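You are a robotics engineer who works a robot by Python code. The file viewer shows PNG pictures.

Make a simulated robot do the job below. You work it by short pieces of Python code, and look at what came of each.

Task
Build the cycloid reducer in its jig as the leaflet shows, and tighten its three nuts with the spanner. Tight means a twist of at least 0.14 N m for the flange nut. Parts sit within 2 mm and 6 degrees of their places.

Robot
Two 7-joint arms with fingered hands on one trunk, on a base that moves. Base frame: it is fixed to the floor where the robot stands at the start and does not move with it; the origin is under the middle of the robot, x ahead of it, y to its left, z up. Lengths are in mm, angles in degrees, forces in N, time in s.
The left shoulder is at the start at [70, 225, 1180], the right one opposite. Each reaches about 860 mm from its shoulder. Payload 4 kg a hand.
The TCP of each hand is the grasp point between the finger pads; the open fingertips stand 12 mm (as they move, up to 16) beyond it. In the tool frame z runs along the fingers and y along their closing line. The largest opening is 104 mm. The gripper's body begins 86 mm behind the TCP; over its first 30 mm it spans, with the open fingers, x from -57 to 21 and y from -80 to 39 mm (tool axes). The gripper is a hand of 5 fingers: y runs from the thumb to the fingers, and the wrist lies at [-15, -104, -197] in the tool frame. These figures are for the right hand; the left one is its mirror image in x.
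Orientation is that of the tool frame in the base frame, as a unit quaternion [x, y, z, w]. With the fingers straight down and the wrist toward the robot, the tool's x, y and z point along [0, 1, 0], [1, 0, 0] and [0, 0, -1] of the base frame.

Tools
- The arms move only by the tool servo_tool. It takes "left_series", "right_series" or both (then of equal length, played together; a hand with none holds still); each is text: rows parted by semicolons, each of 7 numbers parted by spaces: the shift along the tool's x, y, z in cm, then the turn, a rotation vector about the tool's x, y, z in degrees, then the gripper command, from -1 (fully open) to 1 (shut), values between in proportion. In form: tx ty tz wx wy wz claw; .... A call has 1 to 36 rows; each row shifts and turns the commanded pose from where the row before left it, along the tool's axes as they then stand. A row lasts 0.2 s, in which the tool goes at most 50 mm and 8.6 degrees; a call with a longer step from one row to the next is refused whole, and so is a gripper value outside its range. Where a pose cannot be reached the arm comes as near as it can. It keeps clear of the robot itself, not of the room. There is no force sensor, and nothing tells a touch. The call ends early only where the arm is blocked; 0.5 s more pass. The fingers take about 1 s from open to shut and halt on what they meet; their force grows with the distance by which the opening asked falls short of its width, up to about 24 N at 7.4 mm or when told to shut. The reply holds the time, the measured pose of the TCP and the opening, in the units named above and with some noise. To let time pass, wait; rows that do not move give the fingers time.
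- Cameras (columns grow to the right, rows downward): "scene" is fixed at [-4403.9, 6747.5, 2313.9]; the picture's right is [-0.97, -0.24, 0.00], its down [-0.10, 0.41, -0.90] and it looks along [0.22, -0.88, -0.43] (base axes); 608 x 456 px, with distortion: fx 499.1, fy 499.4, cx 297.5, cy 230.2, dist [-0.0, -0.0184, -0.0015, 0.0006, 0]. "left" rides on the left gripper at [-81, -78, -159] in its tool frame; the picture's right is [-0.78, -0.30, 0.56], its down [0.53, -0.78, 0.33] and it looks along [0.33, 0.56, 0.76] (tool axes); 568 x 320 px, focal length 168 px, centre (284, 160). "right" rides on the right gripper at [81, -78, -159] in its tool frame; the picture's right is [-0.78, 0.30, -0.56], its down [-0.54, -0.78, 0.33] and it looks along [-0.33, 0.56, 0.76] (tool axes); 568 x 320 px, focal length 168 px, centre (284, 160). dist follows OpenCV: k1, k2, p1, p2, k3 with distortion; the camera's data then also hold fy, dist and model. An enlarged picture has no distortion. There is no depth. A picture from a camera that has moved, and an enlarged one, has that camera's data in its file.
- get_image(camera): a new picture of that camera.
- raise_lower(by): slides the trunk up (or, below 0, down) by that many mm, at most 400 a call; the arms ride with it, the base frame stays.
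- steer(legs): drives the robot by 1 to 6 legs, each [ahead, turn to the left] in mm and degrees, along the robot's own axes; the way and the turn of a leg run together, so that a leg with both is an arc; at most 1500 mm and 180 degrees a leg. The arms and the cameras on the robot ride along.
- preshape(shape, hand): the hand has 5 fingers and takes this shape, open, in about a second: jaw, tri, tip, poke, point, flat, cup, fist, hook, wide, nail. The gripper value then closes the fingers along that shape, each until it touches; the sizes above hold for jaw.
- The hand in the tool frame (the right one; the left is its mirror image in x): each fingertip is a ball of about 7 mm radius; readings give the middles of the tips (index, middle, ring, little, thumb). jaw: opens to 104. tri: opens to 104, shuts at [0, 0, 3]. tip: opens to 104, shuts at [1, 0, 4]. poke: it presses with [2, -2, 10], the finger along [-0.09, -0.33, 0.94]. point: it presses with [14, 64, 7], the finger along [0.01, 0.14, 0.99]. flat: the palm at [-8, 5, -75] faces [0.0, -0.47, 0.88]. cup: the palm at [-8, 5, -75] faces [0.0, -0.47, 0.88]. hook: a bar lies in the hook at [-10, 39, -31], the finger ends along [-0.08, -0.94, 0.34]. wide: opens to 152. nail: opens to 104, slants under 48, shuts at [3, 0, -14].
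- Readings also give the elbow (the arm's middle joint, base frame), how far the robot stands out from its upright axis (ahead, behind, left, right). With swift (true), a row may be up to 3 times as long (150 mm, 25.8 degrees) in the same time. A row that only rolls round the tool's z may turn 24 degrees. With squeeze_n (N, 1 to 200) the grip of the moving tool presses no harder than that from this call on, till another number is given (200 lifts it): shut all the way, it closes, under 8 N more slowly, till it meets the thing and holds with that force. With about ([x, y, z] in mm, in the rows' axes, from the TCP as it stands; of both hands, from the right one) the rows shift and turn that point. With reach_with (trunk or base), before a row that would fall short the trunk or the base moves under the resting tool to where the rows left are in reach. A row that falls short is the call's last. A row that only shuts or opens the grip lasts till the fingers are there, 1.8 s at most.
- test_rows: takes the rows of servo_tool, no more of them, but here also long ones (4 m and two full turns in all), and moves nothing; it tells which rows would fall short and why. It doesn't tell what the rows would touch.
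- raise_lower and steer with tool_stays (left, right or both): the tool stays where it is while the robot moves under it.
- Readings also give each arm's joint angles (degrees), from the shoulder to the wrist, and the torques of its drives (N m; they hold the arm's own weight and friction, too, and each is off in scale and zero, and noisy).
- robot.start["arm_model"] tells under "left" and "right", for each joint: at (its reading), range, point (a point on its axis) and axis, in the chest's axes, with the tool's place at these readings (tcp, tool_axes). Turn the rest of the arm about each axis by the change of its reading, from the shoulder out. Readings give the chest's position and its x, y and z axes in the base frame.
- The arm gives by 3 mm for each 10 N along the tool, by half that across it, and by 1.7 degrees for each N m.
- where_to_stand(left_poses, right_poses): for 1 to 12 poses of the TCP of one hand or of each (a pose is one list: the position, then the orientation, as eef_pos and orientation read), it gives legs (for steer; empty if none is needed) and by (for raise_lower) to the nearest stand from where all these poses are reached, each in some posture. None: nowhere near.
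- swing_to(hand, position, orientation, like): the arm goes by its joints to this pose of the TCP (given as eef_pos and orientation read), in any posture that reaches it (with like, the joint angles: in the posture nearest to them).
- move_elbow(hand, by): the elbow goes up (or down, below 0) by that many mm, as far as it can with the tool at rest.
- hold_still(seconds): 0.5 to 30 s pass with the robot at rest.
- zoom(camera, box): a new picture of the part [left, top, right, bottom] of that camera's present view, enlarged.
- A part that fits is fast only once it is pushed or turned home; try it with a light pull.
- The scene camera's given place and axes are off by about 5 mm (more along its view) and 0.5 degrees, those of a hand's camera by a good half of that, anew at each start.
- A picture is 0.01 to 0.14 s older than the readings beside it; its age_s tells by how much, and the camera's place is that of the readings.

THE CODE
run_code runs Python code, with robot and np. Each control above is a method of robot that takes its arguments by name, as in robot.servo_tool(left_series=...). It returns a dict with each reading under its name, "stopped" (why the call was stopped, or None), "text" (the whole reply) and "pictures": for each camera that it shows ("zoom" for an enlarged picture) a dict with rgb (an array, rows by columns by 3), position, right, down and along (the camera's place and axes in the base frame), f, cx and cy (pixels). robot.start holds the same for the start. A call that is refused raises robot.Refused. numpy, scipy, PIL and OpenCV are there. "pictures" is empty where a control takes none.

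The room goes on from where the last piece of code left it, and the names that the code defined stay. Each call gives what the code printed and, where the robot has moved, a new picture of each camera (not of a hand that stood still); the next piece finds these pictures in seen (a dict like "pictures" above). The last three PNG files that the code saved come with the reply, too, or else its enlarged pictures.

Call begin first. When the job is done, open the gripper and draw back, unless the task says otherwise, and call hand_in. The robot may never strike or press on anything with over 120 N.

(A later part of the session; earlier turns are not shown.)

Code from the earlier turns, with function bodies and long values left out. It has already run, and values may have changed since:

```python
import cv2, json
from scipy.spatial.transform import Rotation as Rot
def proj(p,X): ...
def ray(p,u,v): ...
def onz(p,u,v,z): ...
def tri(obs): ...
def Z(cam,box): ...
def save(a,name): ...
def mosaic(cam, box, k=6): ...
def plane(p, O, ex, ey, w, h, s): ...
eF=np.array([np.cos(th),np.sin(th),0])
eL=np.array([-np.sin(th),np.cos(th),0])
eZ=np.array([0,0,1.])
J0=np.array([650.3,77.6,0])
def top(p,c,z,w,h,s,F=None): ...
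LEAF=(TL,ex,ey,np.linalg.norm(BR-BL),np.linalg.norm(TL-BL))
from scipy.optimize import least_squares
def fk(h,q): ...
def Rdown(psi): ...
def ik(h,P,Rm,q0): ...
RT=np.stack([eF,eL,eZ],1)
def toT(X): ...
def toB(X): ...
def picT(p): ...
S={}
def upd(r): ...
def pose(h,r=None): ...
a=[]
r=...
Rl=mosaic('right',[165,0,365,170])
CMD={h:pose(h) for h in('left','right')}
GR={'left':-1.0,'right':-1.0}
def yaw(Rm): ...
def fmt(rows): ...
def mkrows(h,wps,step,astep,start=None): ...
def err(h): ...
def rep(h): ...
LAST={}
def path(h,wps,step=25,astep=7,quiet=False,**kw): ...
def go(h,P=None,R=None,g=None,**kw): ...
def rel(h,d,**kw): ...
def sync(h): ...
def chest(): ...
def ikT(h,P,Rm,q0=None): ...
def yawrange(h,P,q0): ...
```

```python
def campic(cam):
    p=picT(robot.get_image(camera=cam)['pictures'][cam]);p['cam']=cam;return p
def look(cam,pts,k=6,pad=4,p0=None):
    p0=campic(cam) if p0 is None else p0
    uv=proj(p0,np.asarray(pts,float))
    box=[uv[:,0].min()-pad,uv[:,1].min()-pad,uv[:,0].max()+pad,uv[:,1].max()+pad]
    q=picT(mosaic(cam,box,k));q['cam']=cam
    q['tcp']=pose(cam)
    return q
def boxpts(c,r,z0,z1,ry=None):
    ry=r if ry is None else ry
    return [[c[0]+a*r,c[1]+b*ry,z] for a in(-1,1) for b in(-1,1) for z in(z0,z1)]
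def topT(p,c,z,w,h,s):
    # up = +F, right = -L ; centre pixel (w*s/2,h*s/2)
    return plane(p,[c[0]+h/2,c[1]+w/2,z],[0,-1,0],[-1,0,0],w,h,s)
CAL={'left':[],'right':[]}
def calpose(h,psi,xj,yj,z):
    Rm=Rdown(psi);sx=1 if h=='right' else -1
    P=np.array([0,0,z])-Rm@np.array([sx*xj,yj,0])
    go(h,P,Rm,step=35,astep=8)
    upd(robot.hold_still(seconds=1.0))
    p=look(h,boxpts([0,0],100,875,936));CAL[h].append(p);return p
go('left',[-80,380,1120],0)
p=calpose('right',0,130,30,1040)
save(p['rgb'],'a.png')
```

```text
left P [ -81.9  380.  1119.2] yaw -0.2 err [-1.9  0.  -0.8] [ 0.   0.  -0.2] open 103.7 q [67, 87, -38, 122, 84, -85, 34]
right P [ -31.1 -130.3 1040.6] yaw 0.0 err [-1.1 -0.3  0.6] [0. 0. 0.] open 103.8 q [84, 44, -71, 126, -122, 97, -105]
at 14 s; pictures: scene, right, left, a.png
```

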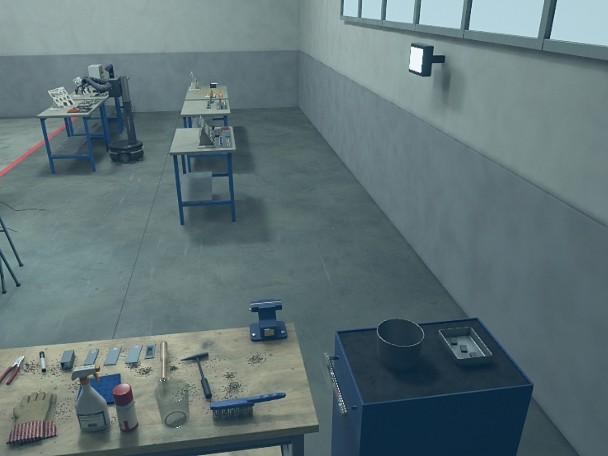

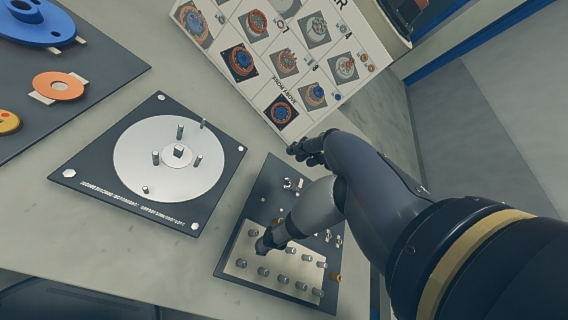

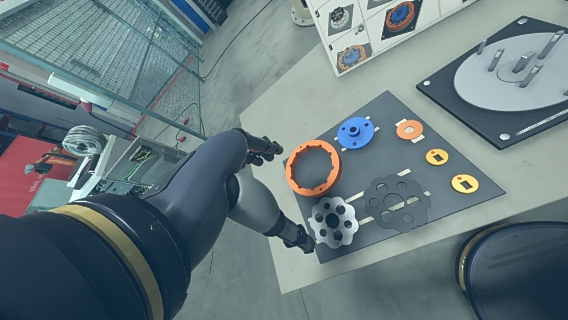

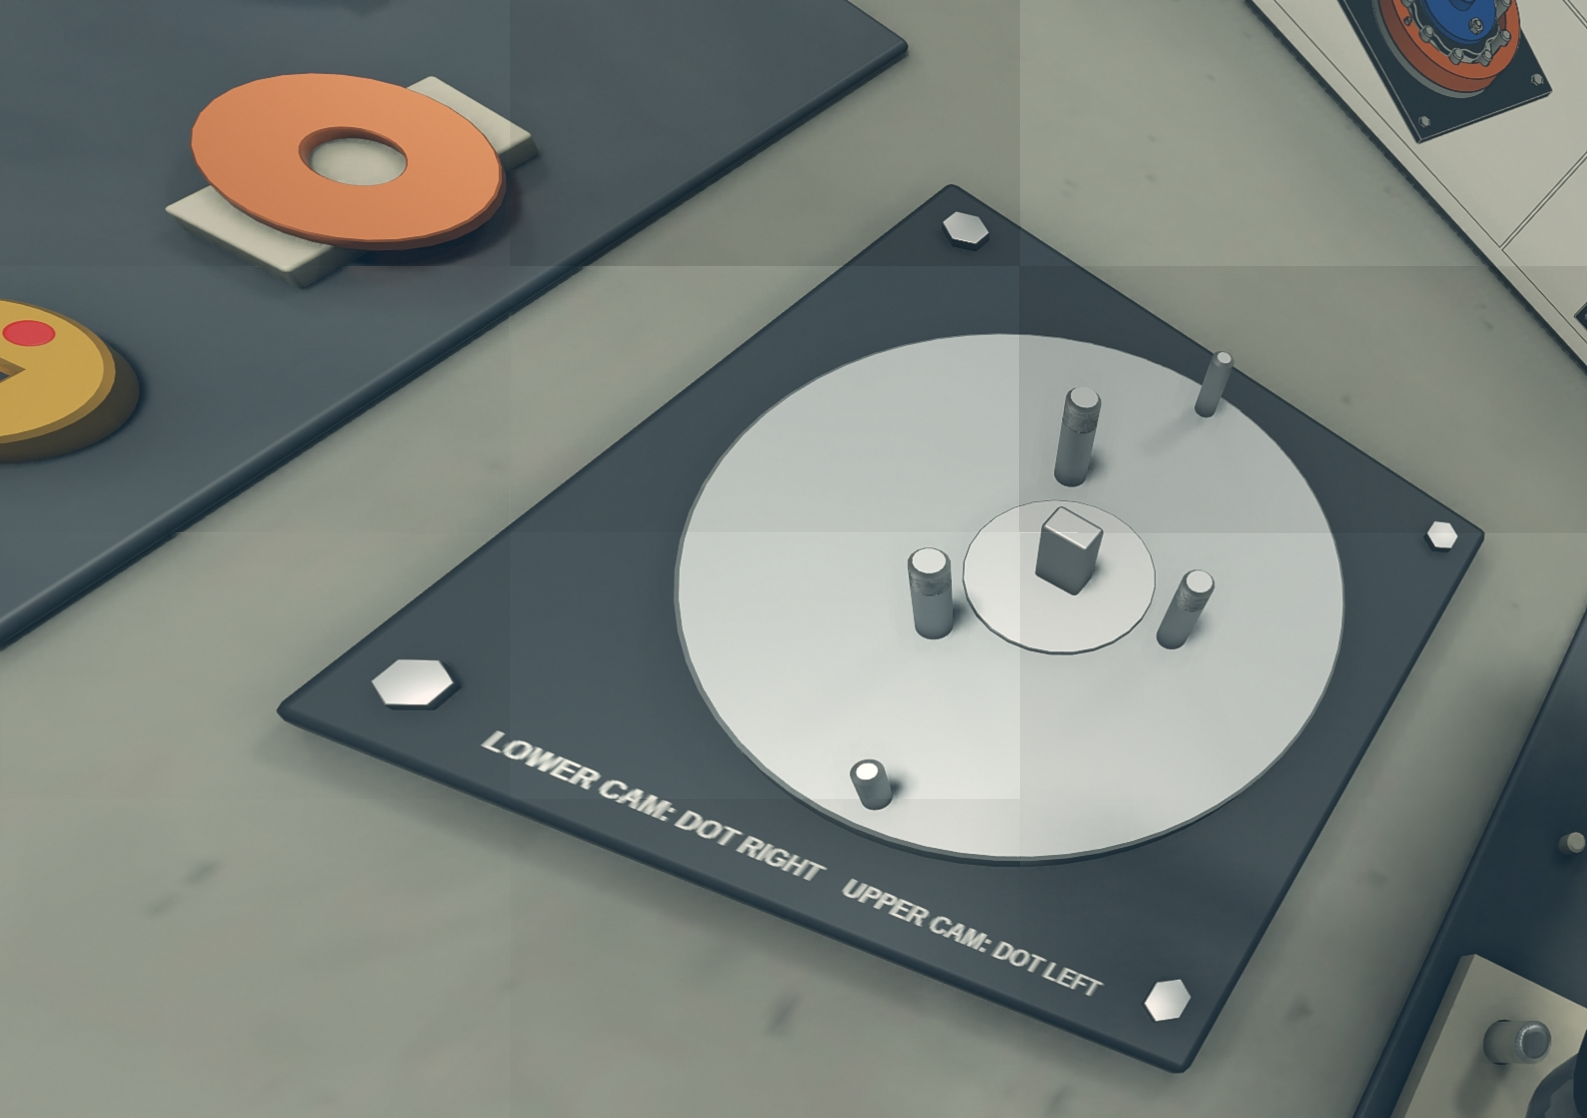

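```python
for a in [(45,120,40,1050),(20,90,110,1010),(-45,110,20,1020),(-90,120,20,1060),(-135,120,30,1020),(-170,100,40,1070),(-90,150,-30,1010)]:
    p=calpose('right',*a)
go('right',[-40,-300,1080],-20)
def sheet(ims,n,w=400):
    ims=[cv2.resize(i,(w,int(w*i.shape[0]/i.shape[1])),interpolation=cv2.INTER_AREA) for i in ims]
    H=max(i.shape[0] for i in ims)
    ims=[np.pad(i,((0,H-i.shape[0]),(0,0),(0,0))) for i in ims]
    while len(ims)%n:ims.append(np.zeros_like(ims[0]))
    return np.vstack([np.hstack(ims[i:i+n]) for i in range(0,len(ims),n)])
save(sheet([topT(p,[0,0],878,210,210,2) for p in CAL['right']],4),'a.png')
```

```text
right P [  56.6 -112.3 1050.6] yaw 45.1 err [0.  0.8 0.6] [-0.  -0.3  0.1] open 103.8 q [83, 41, -67, 98, -100, 72, -169]
right P [ -72.1 -121.8 1010.2] yaw 19.7 err [0.5 0.4 0.2] [ 0.2 -0.2 -0.3] open 103.8 q [79, 51, -71, 134, -120, 84, -120]
right P [ -91.6  -62.4 1020.4] yaw -45.3 err [0.4 1.3 0.4] [ 0.   0.  -0.3] open 103.8 q [101, 18, -93, 120, -102, 115, -37]
right P [-120.6   19.7 1059.2] yaw -90.0 err [-0.6 -0.3 -0.8] [-0.1  0.1 -0. ] open 103.8 q [114, -4, -100, 91, -65, 116, 1]
right P [ -75.3   88.8 1029.6] yaw -126.0 err [-11.7 -17.3   9.6] [-0.   0.2  9. ] open 103.8 q [109, -20, -111, 54, -50, 116, 15]
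right P [ -74.8   87.1 1030.3] yaw -125.7 err [-96.9 -18.4 -39.7] [ 0.2 -0.  44.3] open 103.8 q [109, -20, -111, 54, -50, 116, 15]
right P [-104.2 -127.7  968.5] yaw -46.2 err [ 45.8 -97.7 -41.5] [ 0.2 -0.  43.8] open 103.8 q [118, 23, -119, 130, -101, 92, -30]
right P [ 161.9 -246.7 1038.9] yaw 23.6 err [201.9  53.3 -41.1] [ 0.2 -0.1 43.6] open 103.8 q [107, 44, -109, 76, -81, 50, -172]
at 35 s; pictures: scene, right, a.png
```

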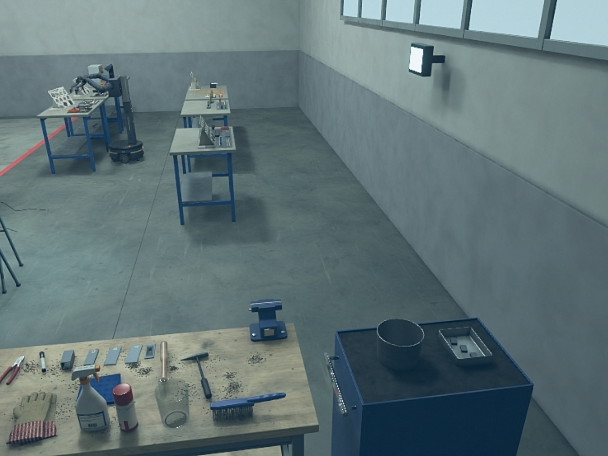

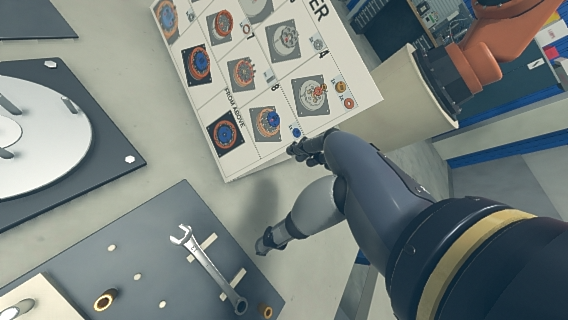

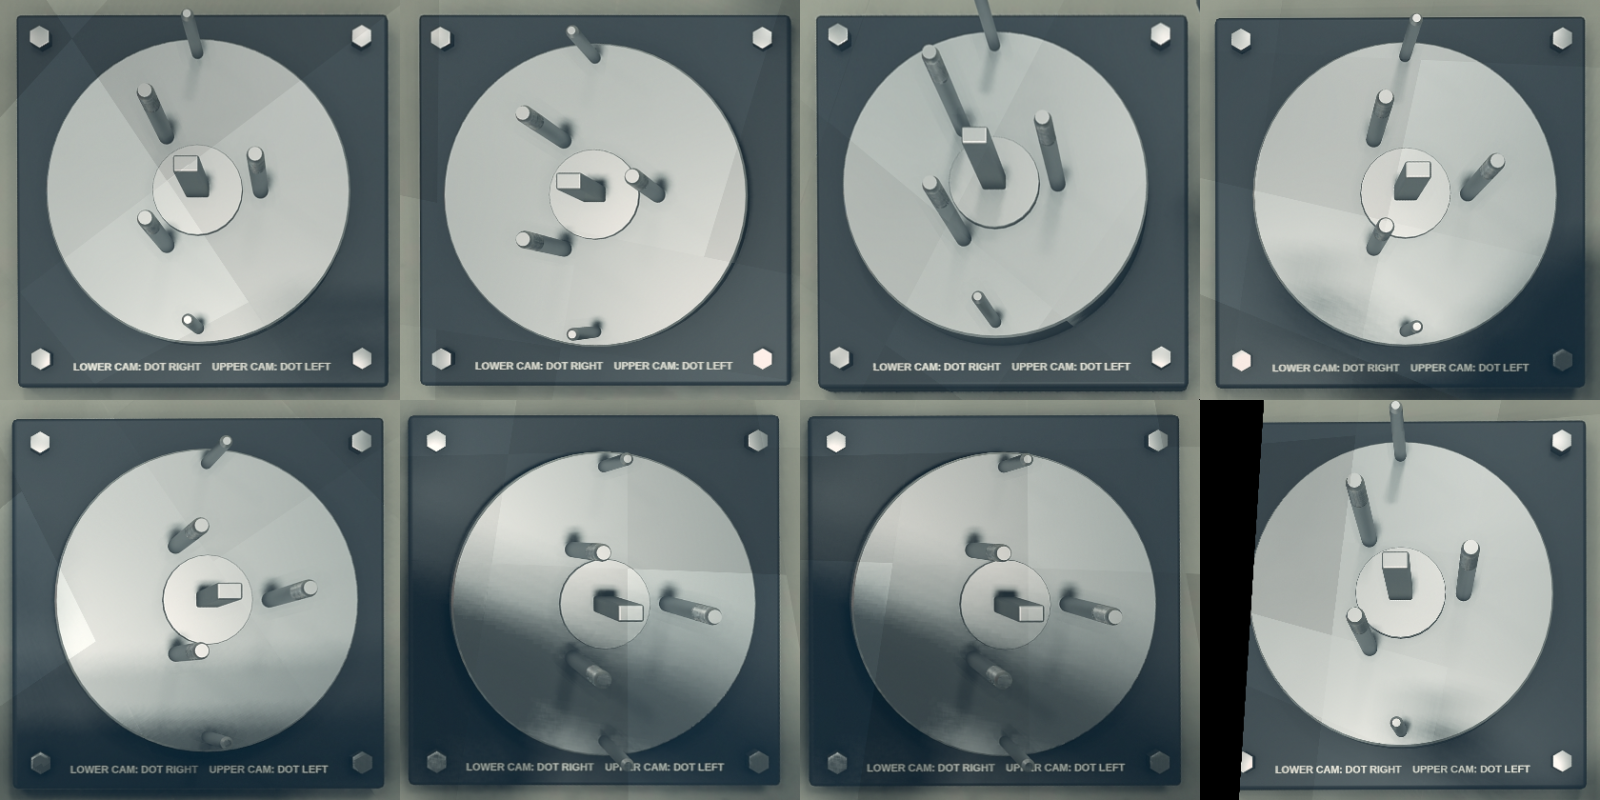

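```python
print(LAST['r']['text'][-400:]); print(LAST['r'].keys())
sync('right')
rows,_=mkrows('right',[([-40,-300,1080],Rdown(-20),-1)],35,8)
t=robot.test_rows(right_series=fmt(rows));print(t)
rows,_=mkrows('right',[([-40,-300,1080],Rdown(120),-1)],35,8)
t=robot.test_rows(right_series=fmt(rows));print(t)
```

```text
-2.81, 7.64, -2.46, 0.15, -0.85, -0.02]
right_elbow: [632.3, -406.5, 1246.5]
right joints allow a turn about the tool's z of: [130.0, 0.0]
trunk travel left (down, up): [-675.0, 265.0]
robot x, y, heading: [170.8, -125.0, 23.0]
stands out: [760.0, 270.0, 623.0, 513.0]
chest position: [172.9, -124.3, 1179.5]
chest axes: [[0.9209, 0.3898, 0.0002], [-0.3898, 0.9209, -0.0002], [-0.0003, 0.0001, 1.0]]
dict_keys(['stopped', 'text', 'time_s', 'left_eef_pos', 'left_orientation', 'left_opening', 'left_shape', 'left_fingertips', 'left_joint angles', 'left_joint torques', 'left_elbow', 'right_eef_pos', 'right_orientation', 'right_opening', 'right_shape', 'right_fingertips', 'right_joint angles', 'right_joint torques', 'right_elbow', "right joints allow a turn about the tool's z of", 'trunk travel left (down, up)', 'robot x, y, heading', 'stands out', 'chest position', 'chest axes', 'pictures'])
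{'stopped': None, 'text': 'every row is in reach\nright fingertips at the last pose, as now bent (base frame): [[789.0, -206.0, 1077.0], [791.0, -223.0, 1076.0], [792.0, -240.0, 1080.0], [791.0, -255.0, 1099.0], [673.0, -219.0, 1078.0]]', 'every row is in reach': '', 'right fingertips at the last pose, as now bent (base frame)': [[789.0, -206.0, 1077.0], [791.0, -223.0, 1076.0], [792.0, -240.0, 1080.0], [791.0, -255.0, 1099.0], [673.0, -219.0, 1078.0]], 'pictures': {}}
{'stopped': None, 'text': 'right hand would fall short: row 1, 2, 3, 4, 5, 6, 7, 8, 9, 10, 11, 12, 13 (row 1: joint 7 at its end (1 is at the shoulder); short by 15.0 mm and 7.0 degrees; another posture of the arm reaches the last pose; with reach_with the robot looks for a place from which the rows are in reach)\nright fingertips at the last pose, as now bent (base frame): [[682.0, -185.0, 1078.0], [691.0, -171.0, 1077.0], [701.0, -158.0, 1080.0], [712.0, -147.0, 1099.0], [779.0, -250.0, 1079.0]]', 'right hand would fall short': 'row 1, 2, 3, 4, 5, 6, 7, 8, 9, 10, 11, 12, 13 (row 1: joint 7 at its end (1 is at the shoulder); short by 15.0 mm and 7.0 degrees; another posture of the arm reaches the last pose; with reach_with the robot looks for a place from which the rows are in reach)', 'right fingertips at the last pose, as now bent (base frame)': [[682.0, -185.0, 1078.0], [691.0, -171.0, 1077.0], [701.0, -158.0, 1080.0], [712.0, -147.0, 1099.0], [779.0, -250.0, 1079.0]], 'pictures': {}}
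at 35 s; pictures: scene
```

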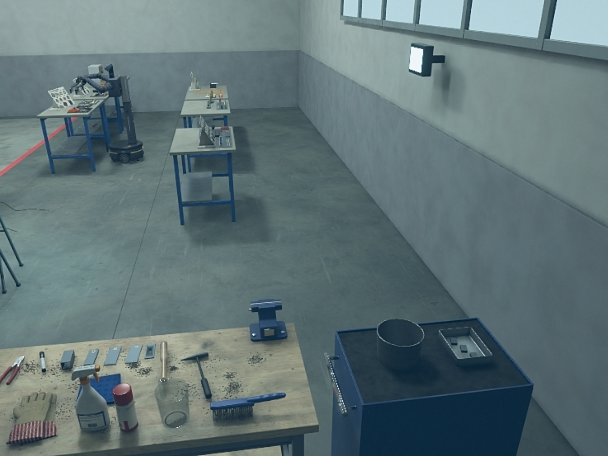

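```python
def path(h,wps,step=25,astep=7,quiet=False,tol=8,test=True,**kw):
    rows,poses=mkrows(h,wps,step,astep)
    for i in range(0,len(rows),36):
        ser={h+'_series':fmt(rows[i:i+36])}
        if test:
            t=robot.test_rows(**ser)
            if 'every row is in reach' not in t['text']:
                raise RuntimeError('reach: '+t['text'][:400])
        r=upd(robot.servo_tool(**ser,**kw));LAST['r']=r
        j=min(len(rows),i+36)-1
        CMD[h]=poses[j];GR[h]=rows[j][6]
        e,a=err(h)
        if r['stopped'] or np.linalg.norm(e)>tol or np.linalg.norm(a)>4 or 'short' in r['text']:
            rep(h);print(r['text'][:300]);CMD[h]=pose(h);raise RuntimeError('off: '+str(r['stopped']))
    if not quiet:rep(h)
    return r
go('right',[-40,-330,1080],-20)
for a in [(0,130,30,1040),(-45,120,40,1050),(-20,90,110,1010),(-90,100,40,1030),(-130,110,40,1040),(30,110,20,1020),(70,120,20,1030)]:
    p=calpose('left',*a)
go('left',[-80,330,1060],0)
save(sheet([topT(p,[0,0],878,210,210,2) for p in CAL['left']],4),'a.png')
```

```text
right P [ -37.5 -329.5 1080. ] yaw -19.6 err [2.5 0.5 0. ] [ 0.  -0.1  0.4] open 103.8 q [130, 73, -115, 125, -108, 82, -109]
left P [ -29.4  129.3 1040. ] yaw 0.0 err [ 0.6 -0.7  0. ] [0.1 0.1 0. ] open 103.7 q [74, 40, -60, 125, 53, -104, 70]
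left P [  56.1  113.6 1050.9] yaw -44.9 err [-0.4  0.5  0.9] [-0.3  0.2  0.1] open 103.7 q [74, 38, -55, 98, 74, -79, 9]
left P [ -72.5  121.4 1010. ] yaw -19.7 err [ 0.  -0.8  0. ] [-0.1 -0.6  0.3] open 103.7 q [67, 48, -59, 134, 56, -91, 56]
left P [ 100.1   40.7 1030.8] yaw -89.8 err [0.1 0.7 0.8] [-0.1  0.1  0.2] open 103.7 q [79, 18, -58, 62, 95, -86, -49]
Traceback (most recent call last):
  File "code14", line 20, in <module>
    p=calpose('left',*a)
  File "code11", line 21, in calpose
    go(h,P,Rm,step=35,astep=8)
    ~~^^^^^^^^^^^^^^^^^^^^^^^^
  File "code10", line 38, in go
    return path(h,[(P,R,GR[h] if g is None else g)],**kw)
  File "code14", line 9, in path
    raise RuntimeError('reach: '+t['text'][:400])
RuntimeError: reach: left hand would fall short: row 4, 5 (row 4: the arm is stretched; short by 6.0 mm and 3.0 degrees; no clear posture reaches the last pose from here; it does with the base 100.0 mm ahead and 0.0 to the left; it does with the tool turned by [14.0, -26.0, 0.0] degrees about the base axes; with reach_with the robot looks for a place from which the rows are in reach)
left fingertips at the last pose,
at 49 s; pictures: scene, right, left, 297_zoom.png, 298_zoom.png, 299_zoom.png
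```

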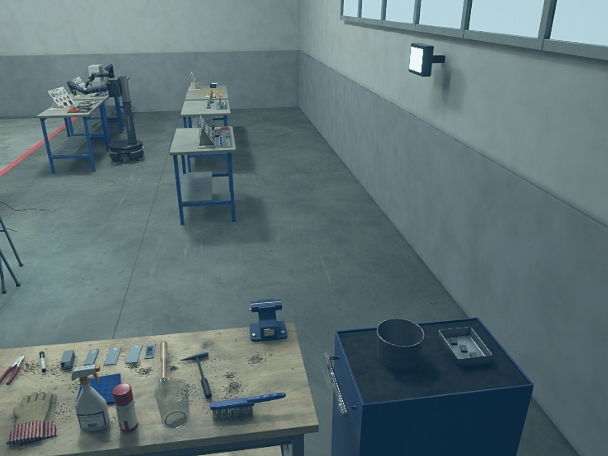

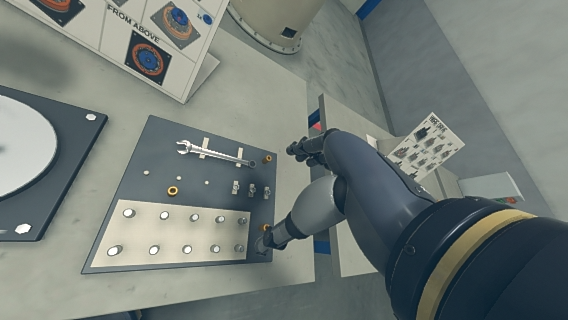

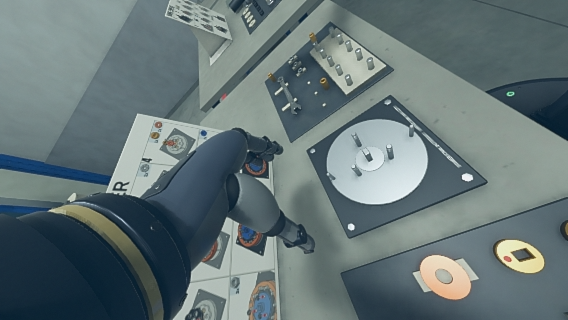

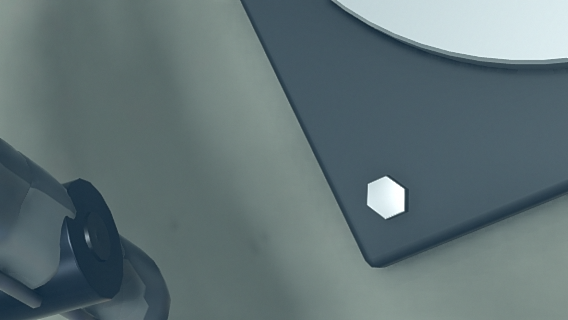

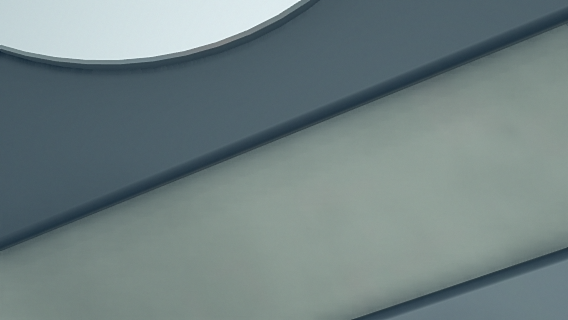

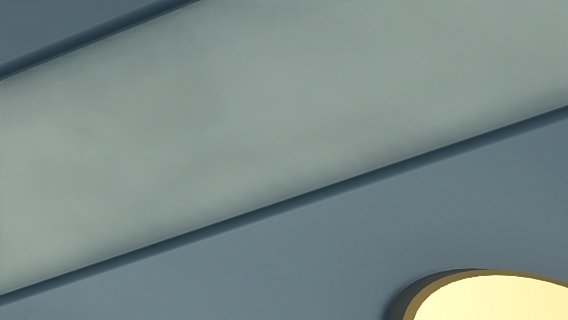

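```python
for a in [(-60,150,-20,1000),(30,110,20,1020),(70,120,20,1020)]:
    p=calpose('left',*a)
go('left',[-80,330,1060],0)
FEAT={'bFL':[84.5,84.5,878.5,6.0],'bFR':[84.5,-84.5,878.5,6.0],'bNL':[-84.5,84.5,878.5,6.0],'bNR':[-84.5,-84.5,878.5,6.0],
 'sA':[27.7,16,935.5,3],'sB':[-27.7,16,935.5,3],'sC':[0,-32,935.5,3],'dF':[69,0,921,2],'dN':[-69,0,921,2]}
def gray(im): return im.astype(np.float32).mean(2)
def shape_r(name,r,ang):
    if name.startswith('b'):
        # hexagon with vertices along F
        return r/np.cos((ang+np.pi/6-np.pi/6)%(np.pi/3)-np.pi/6)
    return r*np.ones_like(ang)
def findblob(p,name,c,r,srch=4,s=12):
    W=2*(r+srch+3)
    im=topT(p,c,c[2],W,W,s);g=cv2.GaussianBlur(gray(im),(0,0),1.0)
    gx=cv2.Sobel(g,cv2.CV_32F,1,0,ksize=3)/8;gy=cv2.Sobel(g,cv2.CV_32F,0,1,ksize=3)/8
    ang=np.linspace(0,2*np.pi,72,endpoint=False)
    best=None
    n=int(srch*s);U,V=np.meshgrid(np.arange(-n,n+1),np.arange(-n,n+1))
    for rr in np.arange(r*0.85,r*1.16,0.1):
        rad=shape_r(name,rr,ang)*s
        sc=np.zeros(U.shape)
        for a,q in zip(ang,rad):
            dx,dy=np.sin(a),-np.cos(a)
            x=(U+W*s/2+q*dx).astype(np.float32);y=(V+W*s/2+q*dy).astype(np.float32)
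            v=-(cv2.remap(gx,x,y,cv2.INTER_LINEAR)*dx+cv2.remap(gy,x,y,cv2.INTER_LINEAR)*dy)
            sc+=np.sign(v)*np.sqrt(np.abs(v))
        i=np.unravel_index(sc.argmax(),sc.shape)
        if best is None or sc[i]>best[0]:best=(sc[i],U[i],V[i],rr)
    sc,u,v,rr=best
    X=np.array([c[0]-v/s,c[1]-u/s,c[2]])
    vis=im.copy();rad=shape_r(name,rr,ang)*s
    for a,q in zip(ang[::3],rad[::3]):cv2.circle(vis,(int(round(u+W*s/2+q*np.sin(a))),int(round(v+W*s/2-q*np.cos(a)))),2,(255,0,0),-1)
    return X,rr,sc/72,vis
OBS=[];vis=[]
for h in('right','left'):
    for i,p in enumerate(CAL[h]):
        for n,f in FEAT.items():
            X,rr,sc,v=findblob(p,n,f[:3],f[3])
            OBS.append((h,i,n,proj(p,X),rr,sc));vis.append(v)
save(sheet(vis,9,100),'a.png')
print(np.array([o[5] for o in OBS]).reshape(-1,9).round(1))
print(np.median(np.array([o[4] for o in OBS]).reshape(-1,9),0))
```

```text
left P [139.5  60.2 999. ] yaw -60.0 err [-0.4  2.5 -1. ] [-0.   0.1 -0. ] open 103.7 q [77, 22, -62, 68, 82, -72, -21]
left P [ -71.8   86.4 1020.2] yaw 30.4 err [0.5 1.2 0.2] [ 0.  -0.2  0.4] open 103.7 q [93, 27, -85, 125, 64, -115, 120]
left P [-119.5   22.9 1020.7] yaw 70.3 err [0.2 0.6 0.7] [-0.1  0.   0.3] open 103.7 q [108, 5, -99, 108, 99, -114, 170]
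left P [ -80.   331.4 1061.1] yaw 0.2 err [0.  1.4 1.1] [ 0.2 -0.   0.2] open 103.7 q [129, 86, -113, 132, 75, -74, 48]
[[4.  4.  3.5 3.2 3.7 4.9 4.3 3.9 5.5]
 [4.1 4.2 3.7 2.7 3.8 4.7 4.8 4.  5.4]
 [4.1 3.8 4.  3.9 3.4 3.2 3.2 2.7 4.7]
 [3.9 4.  2.7 2.6 5.  5.5 4.2 5.3 5.5]
 [3.4 3.8 2.6 2.5 4.6 5.6 3.8 4.3 1.2]
 [3.  3.7 2.5 2.5 5.5 0.9 4.  4.7 2.6]
 [3.  3.8 2.6 2.4 5.4 1.1 3.9 4.9 2.5]
 [0.  3.9 2.7 3.1 4.3 5.7 5.  4.9 6. ]
 [4.1 4.  3.2 3.  4.4 5.6 4.4 4.8 5.9]
 [4.  3.7 2.6 3.4 4.  4.9 3.2 4.  5. ]
 [4.  3.6 3.7 3.5 4.  4.6 3.2 3.8 4.4]
 [3.6 3.5 2.8 3.5 4.4 4.6 3.4 3.7 4. ]
 [2.9 3.6 2.9 3.3 5.5 5.8 4.  4.5 4.9]
 [4.  3.3 2.6 2.7 4.  5.1 4.9 4.2 5.5]
 [4.1 3.2 2.5 2.4 4.4 4.6 5.6 4.6 4.9]]
[5.1  5.1  5.1  5.1  2.95 2.95 2.95 1.8  1.8 ]
at 61 s; pictures: scene, left, a.png
```

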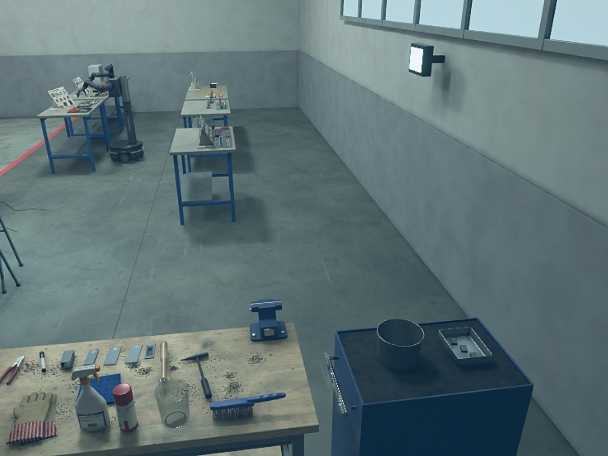

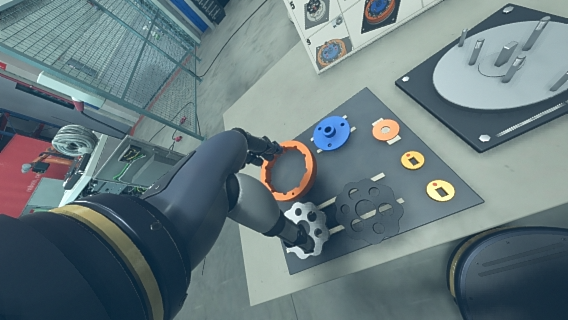

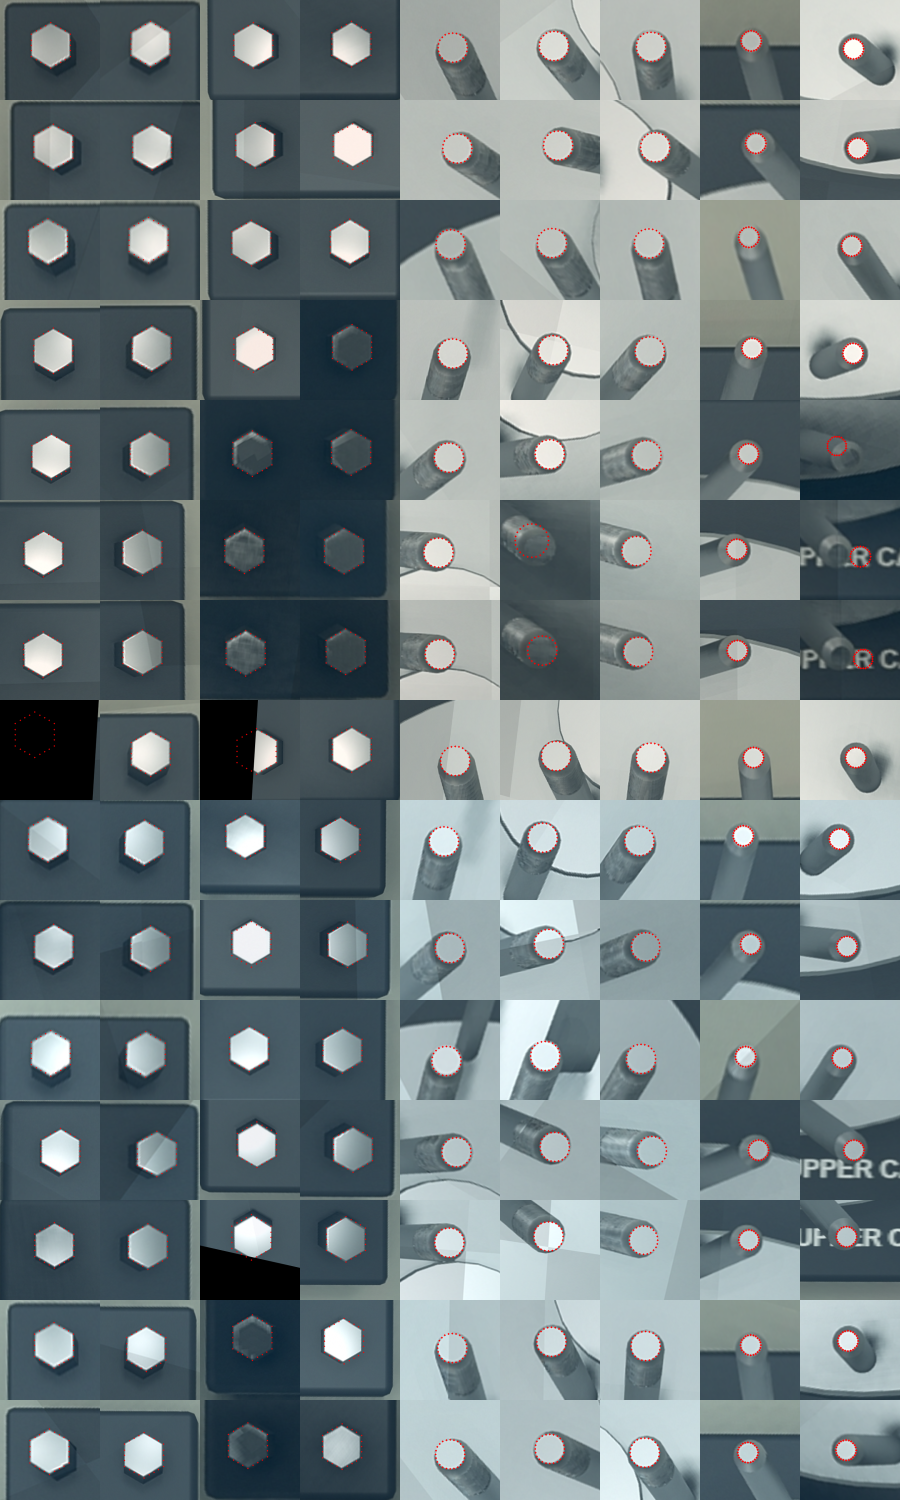

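```python
for n in FEAT:
    if n[0]=='b':FEAT[n][3]=5.0
    if n[0]=='d':FEAT[n][3]=1.8
OBS=[]
for h in('right','left'):
    for i,p in enumerate(CAL[h]):
        for n,f in FEAT.items():
            X,rr,sc,v=findblob(p,n,f[:3],f[3])
            if (h,i,n) in [('right',7,'bFL'),('right',7,'bNL'),('right',4,'dN'),('right',5,'dN'),('right',6,'dN'),('right',5,'sB'),('right',6,'sB')]:continue
            OBS.append((h,i,n,proj(p,X),rr,sc))
def camR(p): 
    M=np.stack([p['right'],p['down'],p['along']],1);u,_,vt=np.linalg.svd(M);return u@vt
def adj(p,m):
    # m: shift (cam axes), rotvec deg (cam axes)
    Rc=camR(p);q=dict(p);q['position']=p['position']+Rc@m[:3]
    Rn=Rc@Rot.from_rotvec(np.radians(m[3:6])).as_matrix()
    q['right'],q['down'],q['along']=Rn[:,0],Rn[:,1],Rn[:,2];return q
names=list(FEAT);views=[(h,i) for h in('right','left') for i in range(len(CAL[h]))]
def unpack(x):
    M={'right':x[:6],'left':x[6:12]};F=x[12:12+27].reshape(9,3);V=x[39:].reshape(-1,6);return M,F,V
def res(x,sp=0.4,sa=0.08):
    M,F,V=unpack(x);cams={v:adj(adj(CAL[v[0]][v[1]],M[v[0]]),V[k]) for k,v in enumerate(views)}
    out=[(proj(cams[(h,i)],F[names.index(n)])-uv)/0.4 for h,i,n,uv,_,_ in OBS]
    return np.r_[np.concatenate(out),(V[:,:3]/sp).ravel(),(V[:,3:]/sa).ravel(),x[:3]/3,x[3:6]/.3,x[6:9]/3,x[9:12]/.3]
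x0=np.r_[np.zeros(12),np.array([FEAT[n][:3] for n in names]).ravel(),np.zeros(6*len(views))]
s=least_squares(res,x0,loss='soft_l1')
M,F,V=unpack(s.x);np.set_printoptions(suppress=True,precision=2,linewidth=160)
print(M);[print(n,f) for n,f in zip(names,F)];print(V)
print('rms px',np.sqrt(np.mean((s.fun[:2*len(OBS)]*.4)**2)))
cov=np.linalg.inv(s.jac.T@s.jac);print(np.sqrt(np.diag(cov))[:18])
```

```text
{'right': array([-1.49, -0.3 ,  0.2 , -0.32, -0.11,  0.08]), 'left': array([-0.38,  1.29, -1.47, -0.22,  0.09, -0.02])}
bFL [ 86.13  85.78 873.63]
bFR [ 85.84 -84.61 873.64]
bNL [-84.27  86.07 873.54]
bNR [-84.52 -84.36 873.5 ]
sA [ 28.53  16.69 930.47]
sB [-27.01  16.76 930.42]
sC [  0.68 -31.38 930.38]
dF [ 71.1   0.6 916. ]
dN [-69.61   0.81 915.88]
[[ 0.17  0.29  0.34 -0.01 -0.   -0.02]
 [ 0.61 -0.4   0.3   0.11  0.02 -0.03]
 [-0.49  1.06 -0.31 -0.01 -0.04  0.02]
 [-0.09  0.14 -0.22 -0.01  0.02 -0.03]
 [-0.07  0.14 -0.55 -0.   -0.01  0.02]
 [-0.04 -0.65  0.24  0.01 -0.   -0.05]
 [-0.49 -0.31  0.23 -0.04  0.02  0.08]
 [ 0.46 -0.01 -0.16 -0.03 -0.01  0.03]
 [ 0.98  0.31 -0.09 -0.04  0.03 -0.05]
 [ 0.15  0.02  0.49  0.01 -0.04  0.03]
 [-0.2  -0.63  0.29  0.03  0.02  0.02]
 [ 0.14  0.77 -0.38 -0.14  0.01 -0.02]
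 [ 0.07  0.12  0.14  0.09 -0.02  0.03]
 [-1.07 -0.   -0.78 -0.03 -0.05 -0.  ]
 [-0.19 -0.96  0.03  0.03  0.04  0.  ]]
rms px 0.1246289761552415
[1.33 0.86 1.77 0.11 0.07 0.14 1.33 0.89 1.78 0.11 0.07 0.14 0.51 0.5  2.52 0.45 0.45 2.53]
at 61 s; pictures: none, as the robot has not moved
```

```python
for k,v in enumerate(views):
    p=CAL[v[0]][v[1]];print(v,camR(p)@V[k,:3],camR(p)@V[k,3:])
def Rt(psi,ax,ay):
    return Rot.from_rotvec(np.radians([ax,ay,0])).as_matrix()@Rdown(psi)
def caltilt(h,psi,ax,ay,jt):
    Rm=Rt(psi,ax,ay);sx=1 if h=='right' else -1
    P=np.array([0,0,890])-Rm@np.array([sx*jt[0],jt[1],jt[2]])
    assert P[2]>1000,P
    go(h,P,Rm,step=35,astep=8)
    upd(robot.hold_still(seconds=1.0))
    p=look(h,boxpts([0,0],100,872,932));p['cmd']=CMD[h];CAL[h].append(p);return p
for h,sg in(('left',-1),('right',1)):
    for a in [(0,sg*30,0,(100,30,120)),(sg*15,sg*20,-30,(90,30,150)),(0,0,-35,(110,30,150)),(sg*20,0,15,(120,30,160))]:
        try: caltilt(h,*a)
        except RuntimeError as e: print(e)
    go(h,[-60,-sg*330,1070],0)
```

```text
('right', 0) [ 0.02 -0.4  -0.26] [-0.02  0.02  0.01]
('right', 1) [0.72 0.21 0.25] [ 0.07 -0.06  0.08]
('right', 2) [-1.04 -0.47 -0.39] [ 0.03  0.04 -0.01]
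('right', 3) [-0.13  0.22  0.07] [-0.02  0.02  0.01]
('right', 4) [0.17 0.44 0.33] [-0.   -0.02 -0.02]
('right', 5) [-0.13 -0.69  0.01] [0.03 0.01 0.04]
('right', 6) [ 0.25 -0.45 -0.35] [-0.01 -0.01 -0.09]
('right', 7) [-0.18 -0.24  0.38] [ 0.02  0.   -0.03]
('left', 0) [-0.58 -0.62 -0.58] [-0.04  0.03  0.05]
('left', 1) [ 0.19 -0.11 -0.46] [ 0.02 -0.04 -0.01]
('left', 2) [ 0.64 -0.33  0.11] [-0.02  0.   -0.04]
('left', 3) [ 0.17  0.85 -0.05] [ 0.11 -0.02  0.09]
('left', 4) [ 0.03  0.06 -0.18] [-0.06 -0.04 -0.06]
('left', 5) [-0.38  0.43  1.19] [0.04 0.01 0.04]
('left', 6) [0.62 0.65 0.4 ] [-0.02 -0.04 -0.03]
Traceback (most recent call last):
  File "code17", line 15, in <module>
    try: caltilt(h,*a)
         ~~~~~~~^^^^^^
  File "code17", line 9, in caltilt
    assert P[2]>1000,P
           ^^^^^^^^^
AssertionError: [-30.   146.6  943.92]
at 61 s; pictures: none, as the robot has not moved
```

```python
def caltilt(h,psi,ax,ay,P):
    Rm=Rt(psi,ax,ay)
    go(h,P,Rm,step=35,astep=8)
    upd(robot.hold_still(seconds=1.0))
    p=look(h,boxpts([0,0],100,872,932));p['cmd']=CMD[h];CAL[h].append(p);return p
n0={h:len(CAL[h]) for h in CAL}
for h,sg in(('left',-1),('right',1)):
    for a in [(0,sg*30,0,(-20,-sg*190,1000)),(sg*10,sg*20,-30,(-130,-sg*170,1020)),(0,0,-35,(-120,-sg*120,1030)),(sg*20,-sg*20,0,(0,-sg*70,1060))]:
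        try: caltilt(h,*a)
        except RuntimeError as e: print(e)
    go(h,[-60,-sg*330,1070],0)
save(sheet([topT(p,[0,0],874,210,210,2) for h in CAL for p in CAL[h][n0[h]:]],4),'a.png')
```

```text
left P [-19.  190.6 999.5] yaw -0.1 err [ 1.   0.6 -0.5] [-0.2  0.2 -0.1] open 103.7 q [114, 70, -120, 124, 69, -36, 75]
reach: left hand would fall short: row 3, 4, 5 (row 3: joint 4 at its end (1 is at the shoulder); short by 14.0 mm and 4.0 degrees; the last pose is in reach with the trunk moved by 150.0 mm; with reach_with the robot looks for a place from which the rows are in reach)
left fingertips at the last pose, as now bent (base frame): [[513.0, 193.0, 1051.0], [512.0, 209.0, 1047.0], [508.0, 226.0, 1046.0], [492
reach: left hand would fall short: row 3, 4, 5, 6 (row 3: joint 4 at its end (1 is at the shoulder); short by 10.0 mm and 4.0 degrees; the last pose is in reach with the trunk moved by 150.0 mm; with reach_with the robot looks for a place from which the rows are in reach)
left fingertips at the last pose, as now bent (base frame): [[541.0, 156.0, 1061.0], [535.0, 172.0, 1061.0], [527.0, 187.0, 1065.0], [
left P [   0.7   69.5 1061.7] yaw -18.6 err [ 0.7 -0.5  1.7] [0.4 0.2 0.2] open 103.7 q [126, 22, -116, 109, 82, -71, 61]
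left P [ -60.5  331.2 1070.7] yaw 0.1 err [-0.5  1.2  0.7] [ 0.  -0.   0.1] open 103.7 q [137, 82, -122, 128, 77, -72, 48]
right P [ -19.8 -191.6  998.9] yaw 0.6 err [ 0.2 -1.6 -1.1] [-0.3  0.3  0.6] open 103.8 q [112, 70, -118, 124, -109, 37, -107]
reach: right hand would fall short: row 3, 4, 5 (row 3: joint 4 at its end (1 is at the shoulder); short by 12.0 mm and 4.0 degrees; the last pose is in reach with the trunk moved by 150.0 mm; with reach_with the robot looks for a place from which the rows are in reach)
right fingertips at the last pose, as now bent (base frame): [[638.0, -102.0, 1050.0], [649.0, -114.0, 1046.0], [658.0, -129.0, 1045.0],
reach: right hand would fall short: row 3, 4, 5, 6 (row 3: joint 4 at its end (1 is at the shoulder); short by 10.0 mm and 3.0 degrees; the last pose is in reach with the trunk moved by 150.0 mm; with reach_with the robot looks for a place from which the rows are in reach)
right fingertips at the last pose, as now bent (base frame): [[630.0, -56.0, 1060.0], [638.0, -72.0, 1060.0], [642.0, -88.0, 1064.0],
right P [  -1.3  -70.1 1059.4] yaw 19.4 err [-1.3 -0.1 -0.6] [-0.3  0.2  0.5] open 103.8 q [124, 22, -115, 109, -98, 71, -120]
right P [ -59.7 -332.1 1070.4] yaw 0.7 err [ 0.3 -2.1  0.4] [-0.2 -0.3  0.7] open 103.8 q [135, 82, -120, 127, -103, 71, -133]
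at 78 s; pictures: scene, right, left, a.png
```

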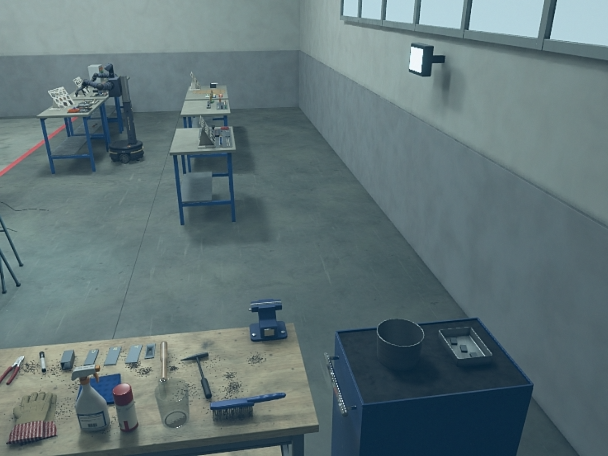

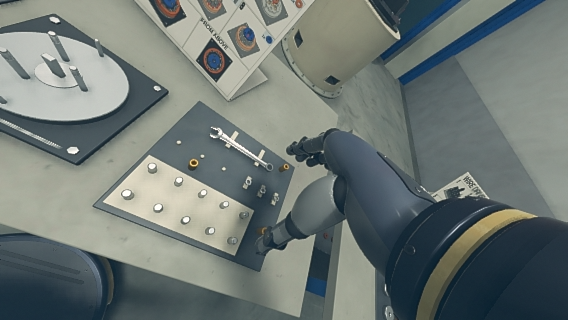

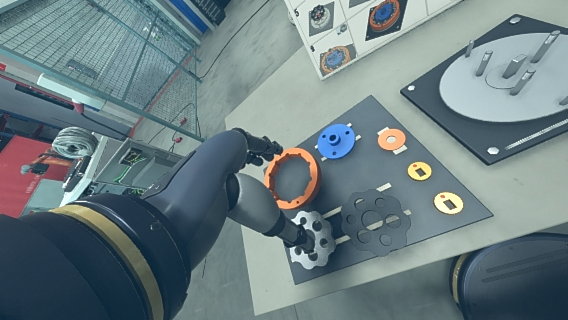

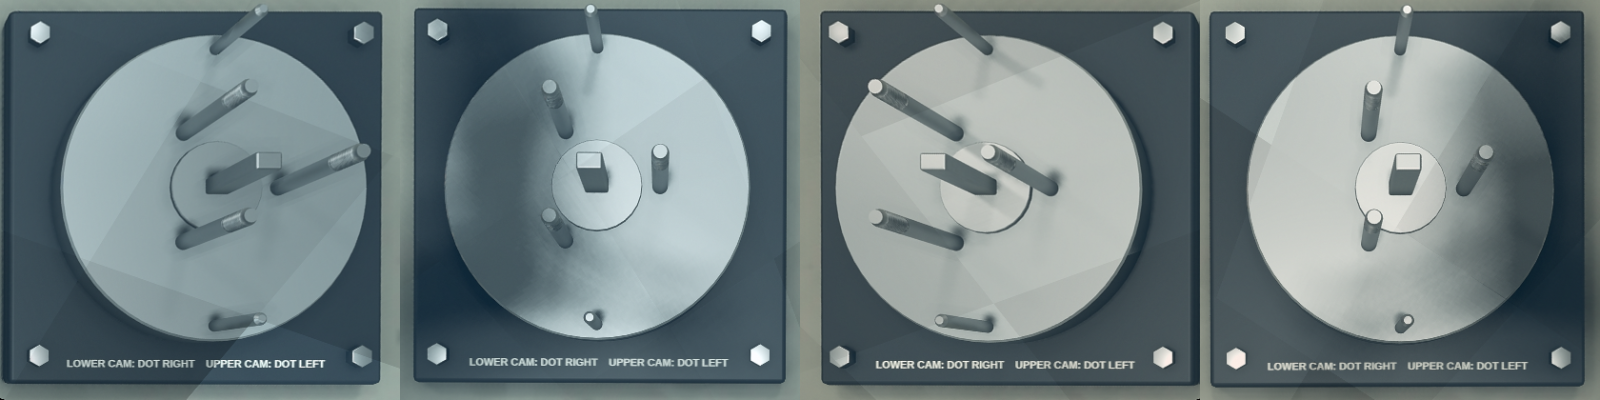

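```python
for n,f in zip(names,F):FEAT[n][:3]=list(f)
vis=[]
for h in('right','left'):
    for i in range(n0[h],len(CAL[h])):
        p=CAL[h][i];pa=adj(p,M[h])
        for n,f in FEAT.items():
            X,rr,sc,v=findblob(pa,n,f[:3],f[3]);vis.append(v)
            if sc>2.2:OBS.append((h,i,n,proj(pa,X),rr,sc))
save(sheet(vis,9,100),'a.png')
views=[(h,i) for h in('right','left') for i in range(len(CAL[h]))]
x0=np.r_[s.x[:39],np.zeros(6*len(views))]
s=least_squares(res,x0,loss='soft_l1')
M,F,V=unpack(s.x)
print(M);[print(n,f) for n,f in zip(names,F)];print(V.std(0))
print('rms px',np.sqrt(np.mean((s.fun[:2*len(OBS)]*.4)**2)))
cov=np.linalg.inv(s.jac.T@s.jac);print(np.sqrt(np.diag(cov))[:18])
```

```text
{'right': array([-1.25, -0.55, -0.1 , -0.3 , -0.09,  0.09]), 'left': array([-0.6 ,  0.91, -1.82, -0.19,  0.09, -0.01])}
bFL [ 85.8   85.51 875.14]
bFR [ 85.46 -84.3  875.18]
bNL [-84.    85.83 875.03]
bNR [-84.31 -84.01 875.03]
sA [ 28.4   16.67 931.74]
sB [-26.96  16.76 931.68]
sC [  0.62 -31.23 931.67]
dF [ 70.83   0.63 917.3 ]
dN [-69.43   0.86 917.2 ]
[0.46 0.46 0.42 0.05 0.04 0.04]
rms px 0.4060395465909773
[0.65 0.33 1.01 0.06 0.05 0.08 0.68 0.33 0.99 0.07 0.05 0.08 0.41 0.41 0.7  0.39 0.37 0.7 ]
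at 78 s; pictures: a.png
```

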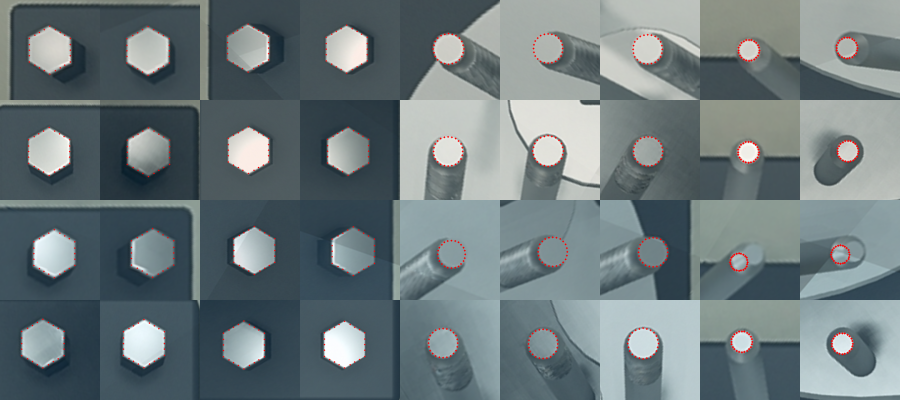

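```python
OBS=[o for o in OBS if not(o[0]=='left' and o[1]==n0['left'] and o[2][0]=='d')]
def res2(x):
    M_,F_,V_=unpack(x)
    sc=(np.linalg.norm(F_[0]-F_[3])+np.linalg.norm(F_[1]-F_[2]))/2/np.sqrt(2)
    return np.r_[res(x),(sc-170)/0.1]
s=least_squares(res2,s.x,loss='soft_l1');M,F,V=unpack(s.x)
print(M,'rms px',np.sqrt(np.mean((s.fun[:2*len(OBS)]*.4)**2)))
c=F[:4].mean(0);d=(F[0]+F[1]-F[2]-F[3]);d2=(F[0]+F[2]-F[1]-F[3])
dth=(np.arctan2(d[1],d[0])+np.arctan2(-d2[0],d2[1]))/2
print(c,np.degrees(dth))
cmdB={h:(toB(CMD[h][0]),RT@CMD[h][1]) for h in CMD}
Rz=Rot.from_rotvec([0,0,dth]).as_matrix();c0=np.array([c[0],c[1],0])
F=(F-c0)@Rz
CAL2=[]
for k,v in enumerate(views):
    q=adj(adj(CAL[v[0]][v[1]],M[v[0]]),V[k]);q['position']=(q['position']-c0)@Rz
    for kk in('right','down','along'):q[kk]=q[kk]@Rz
    CAL2.append(q)
J0=toB(c0);RT=RT@Rz;eF,eL=RT[:,0],RT[:,1]
for h in CMD:CMD[h]=(toT(cmdB[h][0]),RT.T@cmdB[h][1])
for n,f in zip(names,F):FEAT[n][:3]=list(f);print(n,f)
MNT={k:v.copy() for k,v in M.items()}
def campic(cam):
    p=adj(picT(robot.get_image(camera=cam)['pictures'][cam]),MNT[cam]);p['cam']=cam;return p
def look(cam,pts,k=6,pad=4,p0=None):
    p0=campic(cam) if p0 is None else p0
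    uv=proj(p0,np.asarray(pts,float))
    box=[uv[:,0].min()-pad,uv[:,1].min()-pad,uv[:,0].max()+pad,uv[:,1].max()+pad]
    q=adj(picT(mosaic(cam,box,k)),MNT[cam]);q['cam']=cam;q['tcp']=pose(cam)
    return q
go('left',[-20,470,1080],0);go('right',[0,-450,1060],0)
TL1=look('left',boxpts([-10,320],160,862,890,190));TR1=look('right',boxpts([-10,-300],150,862,900,170))
save(topT(TL1,[-10,320],872,400,330,3.8),'a.png');save(topT(TR1,[-10,-300],866,340,300,4),'b.png')
```

```text
{'right': array([-1.02, -0.6 , -0.42, -0.3 , -0.1 ,  0.08]), 'left': array([-0.82,  0.88, -2.15, -0.2 ,  0.09, -0.02])} rms px 0.12737268007020702
[  0.75   0.77 875.12] -0.09683594885004694
bFL [ 85.    85.   875.16]
bFR [ 84.98 -84.99 875.19]
bNL [-84.99  85.01 875.07]
bNR [-84.99 -85.02 875.06]
sA [ 27.66  15.98 931.85]
sB [-27.76  15.97 931.79]
sC [ -0.06 -32.03 931.76]
dF [ 70.15  -0.01 917.42]
dN [-70.24  -0.02 917.29]
left P [ -20.5  470.3 1081.3] yaw 0.2 err [-0.5  0.3  1.3] [-0.   0.   0.2] open 103.7 q [133, 87, -118, 104, 85, -69, 18]
right P [   2.1 -451.  1059.5] yaw 0.3 err [ 2.1 -1.  -0.5] [-0.1  0.1  0.3] open 103.8 q [129, 83, -119, 104, -96, 64, -158]
at 82 s; pictures: scene, right, left, a.png, b.png
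```

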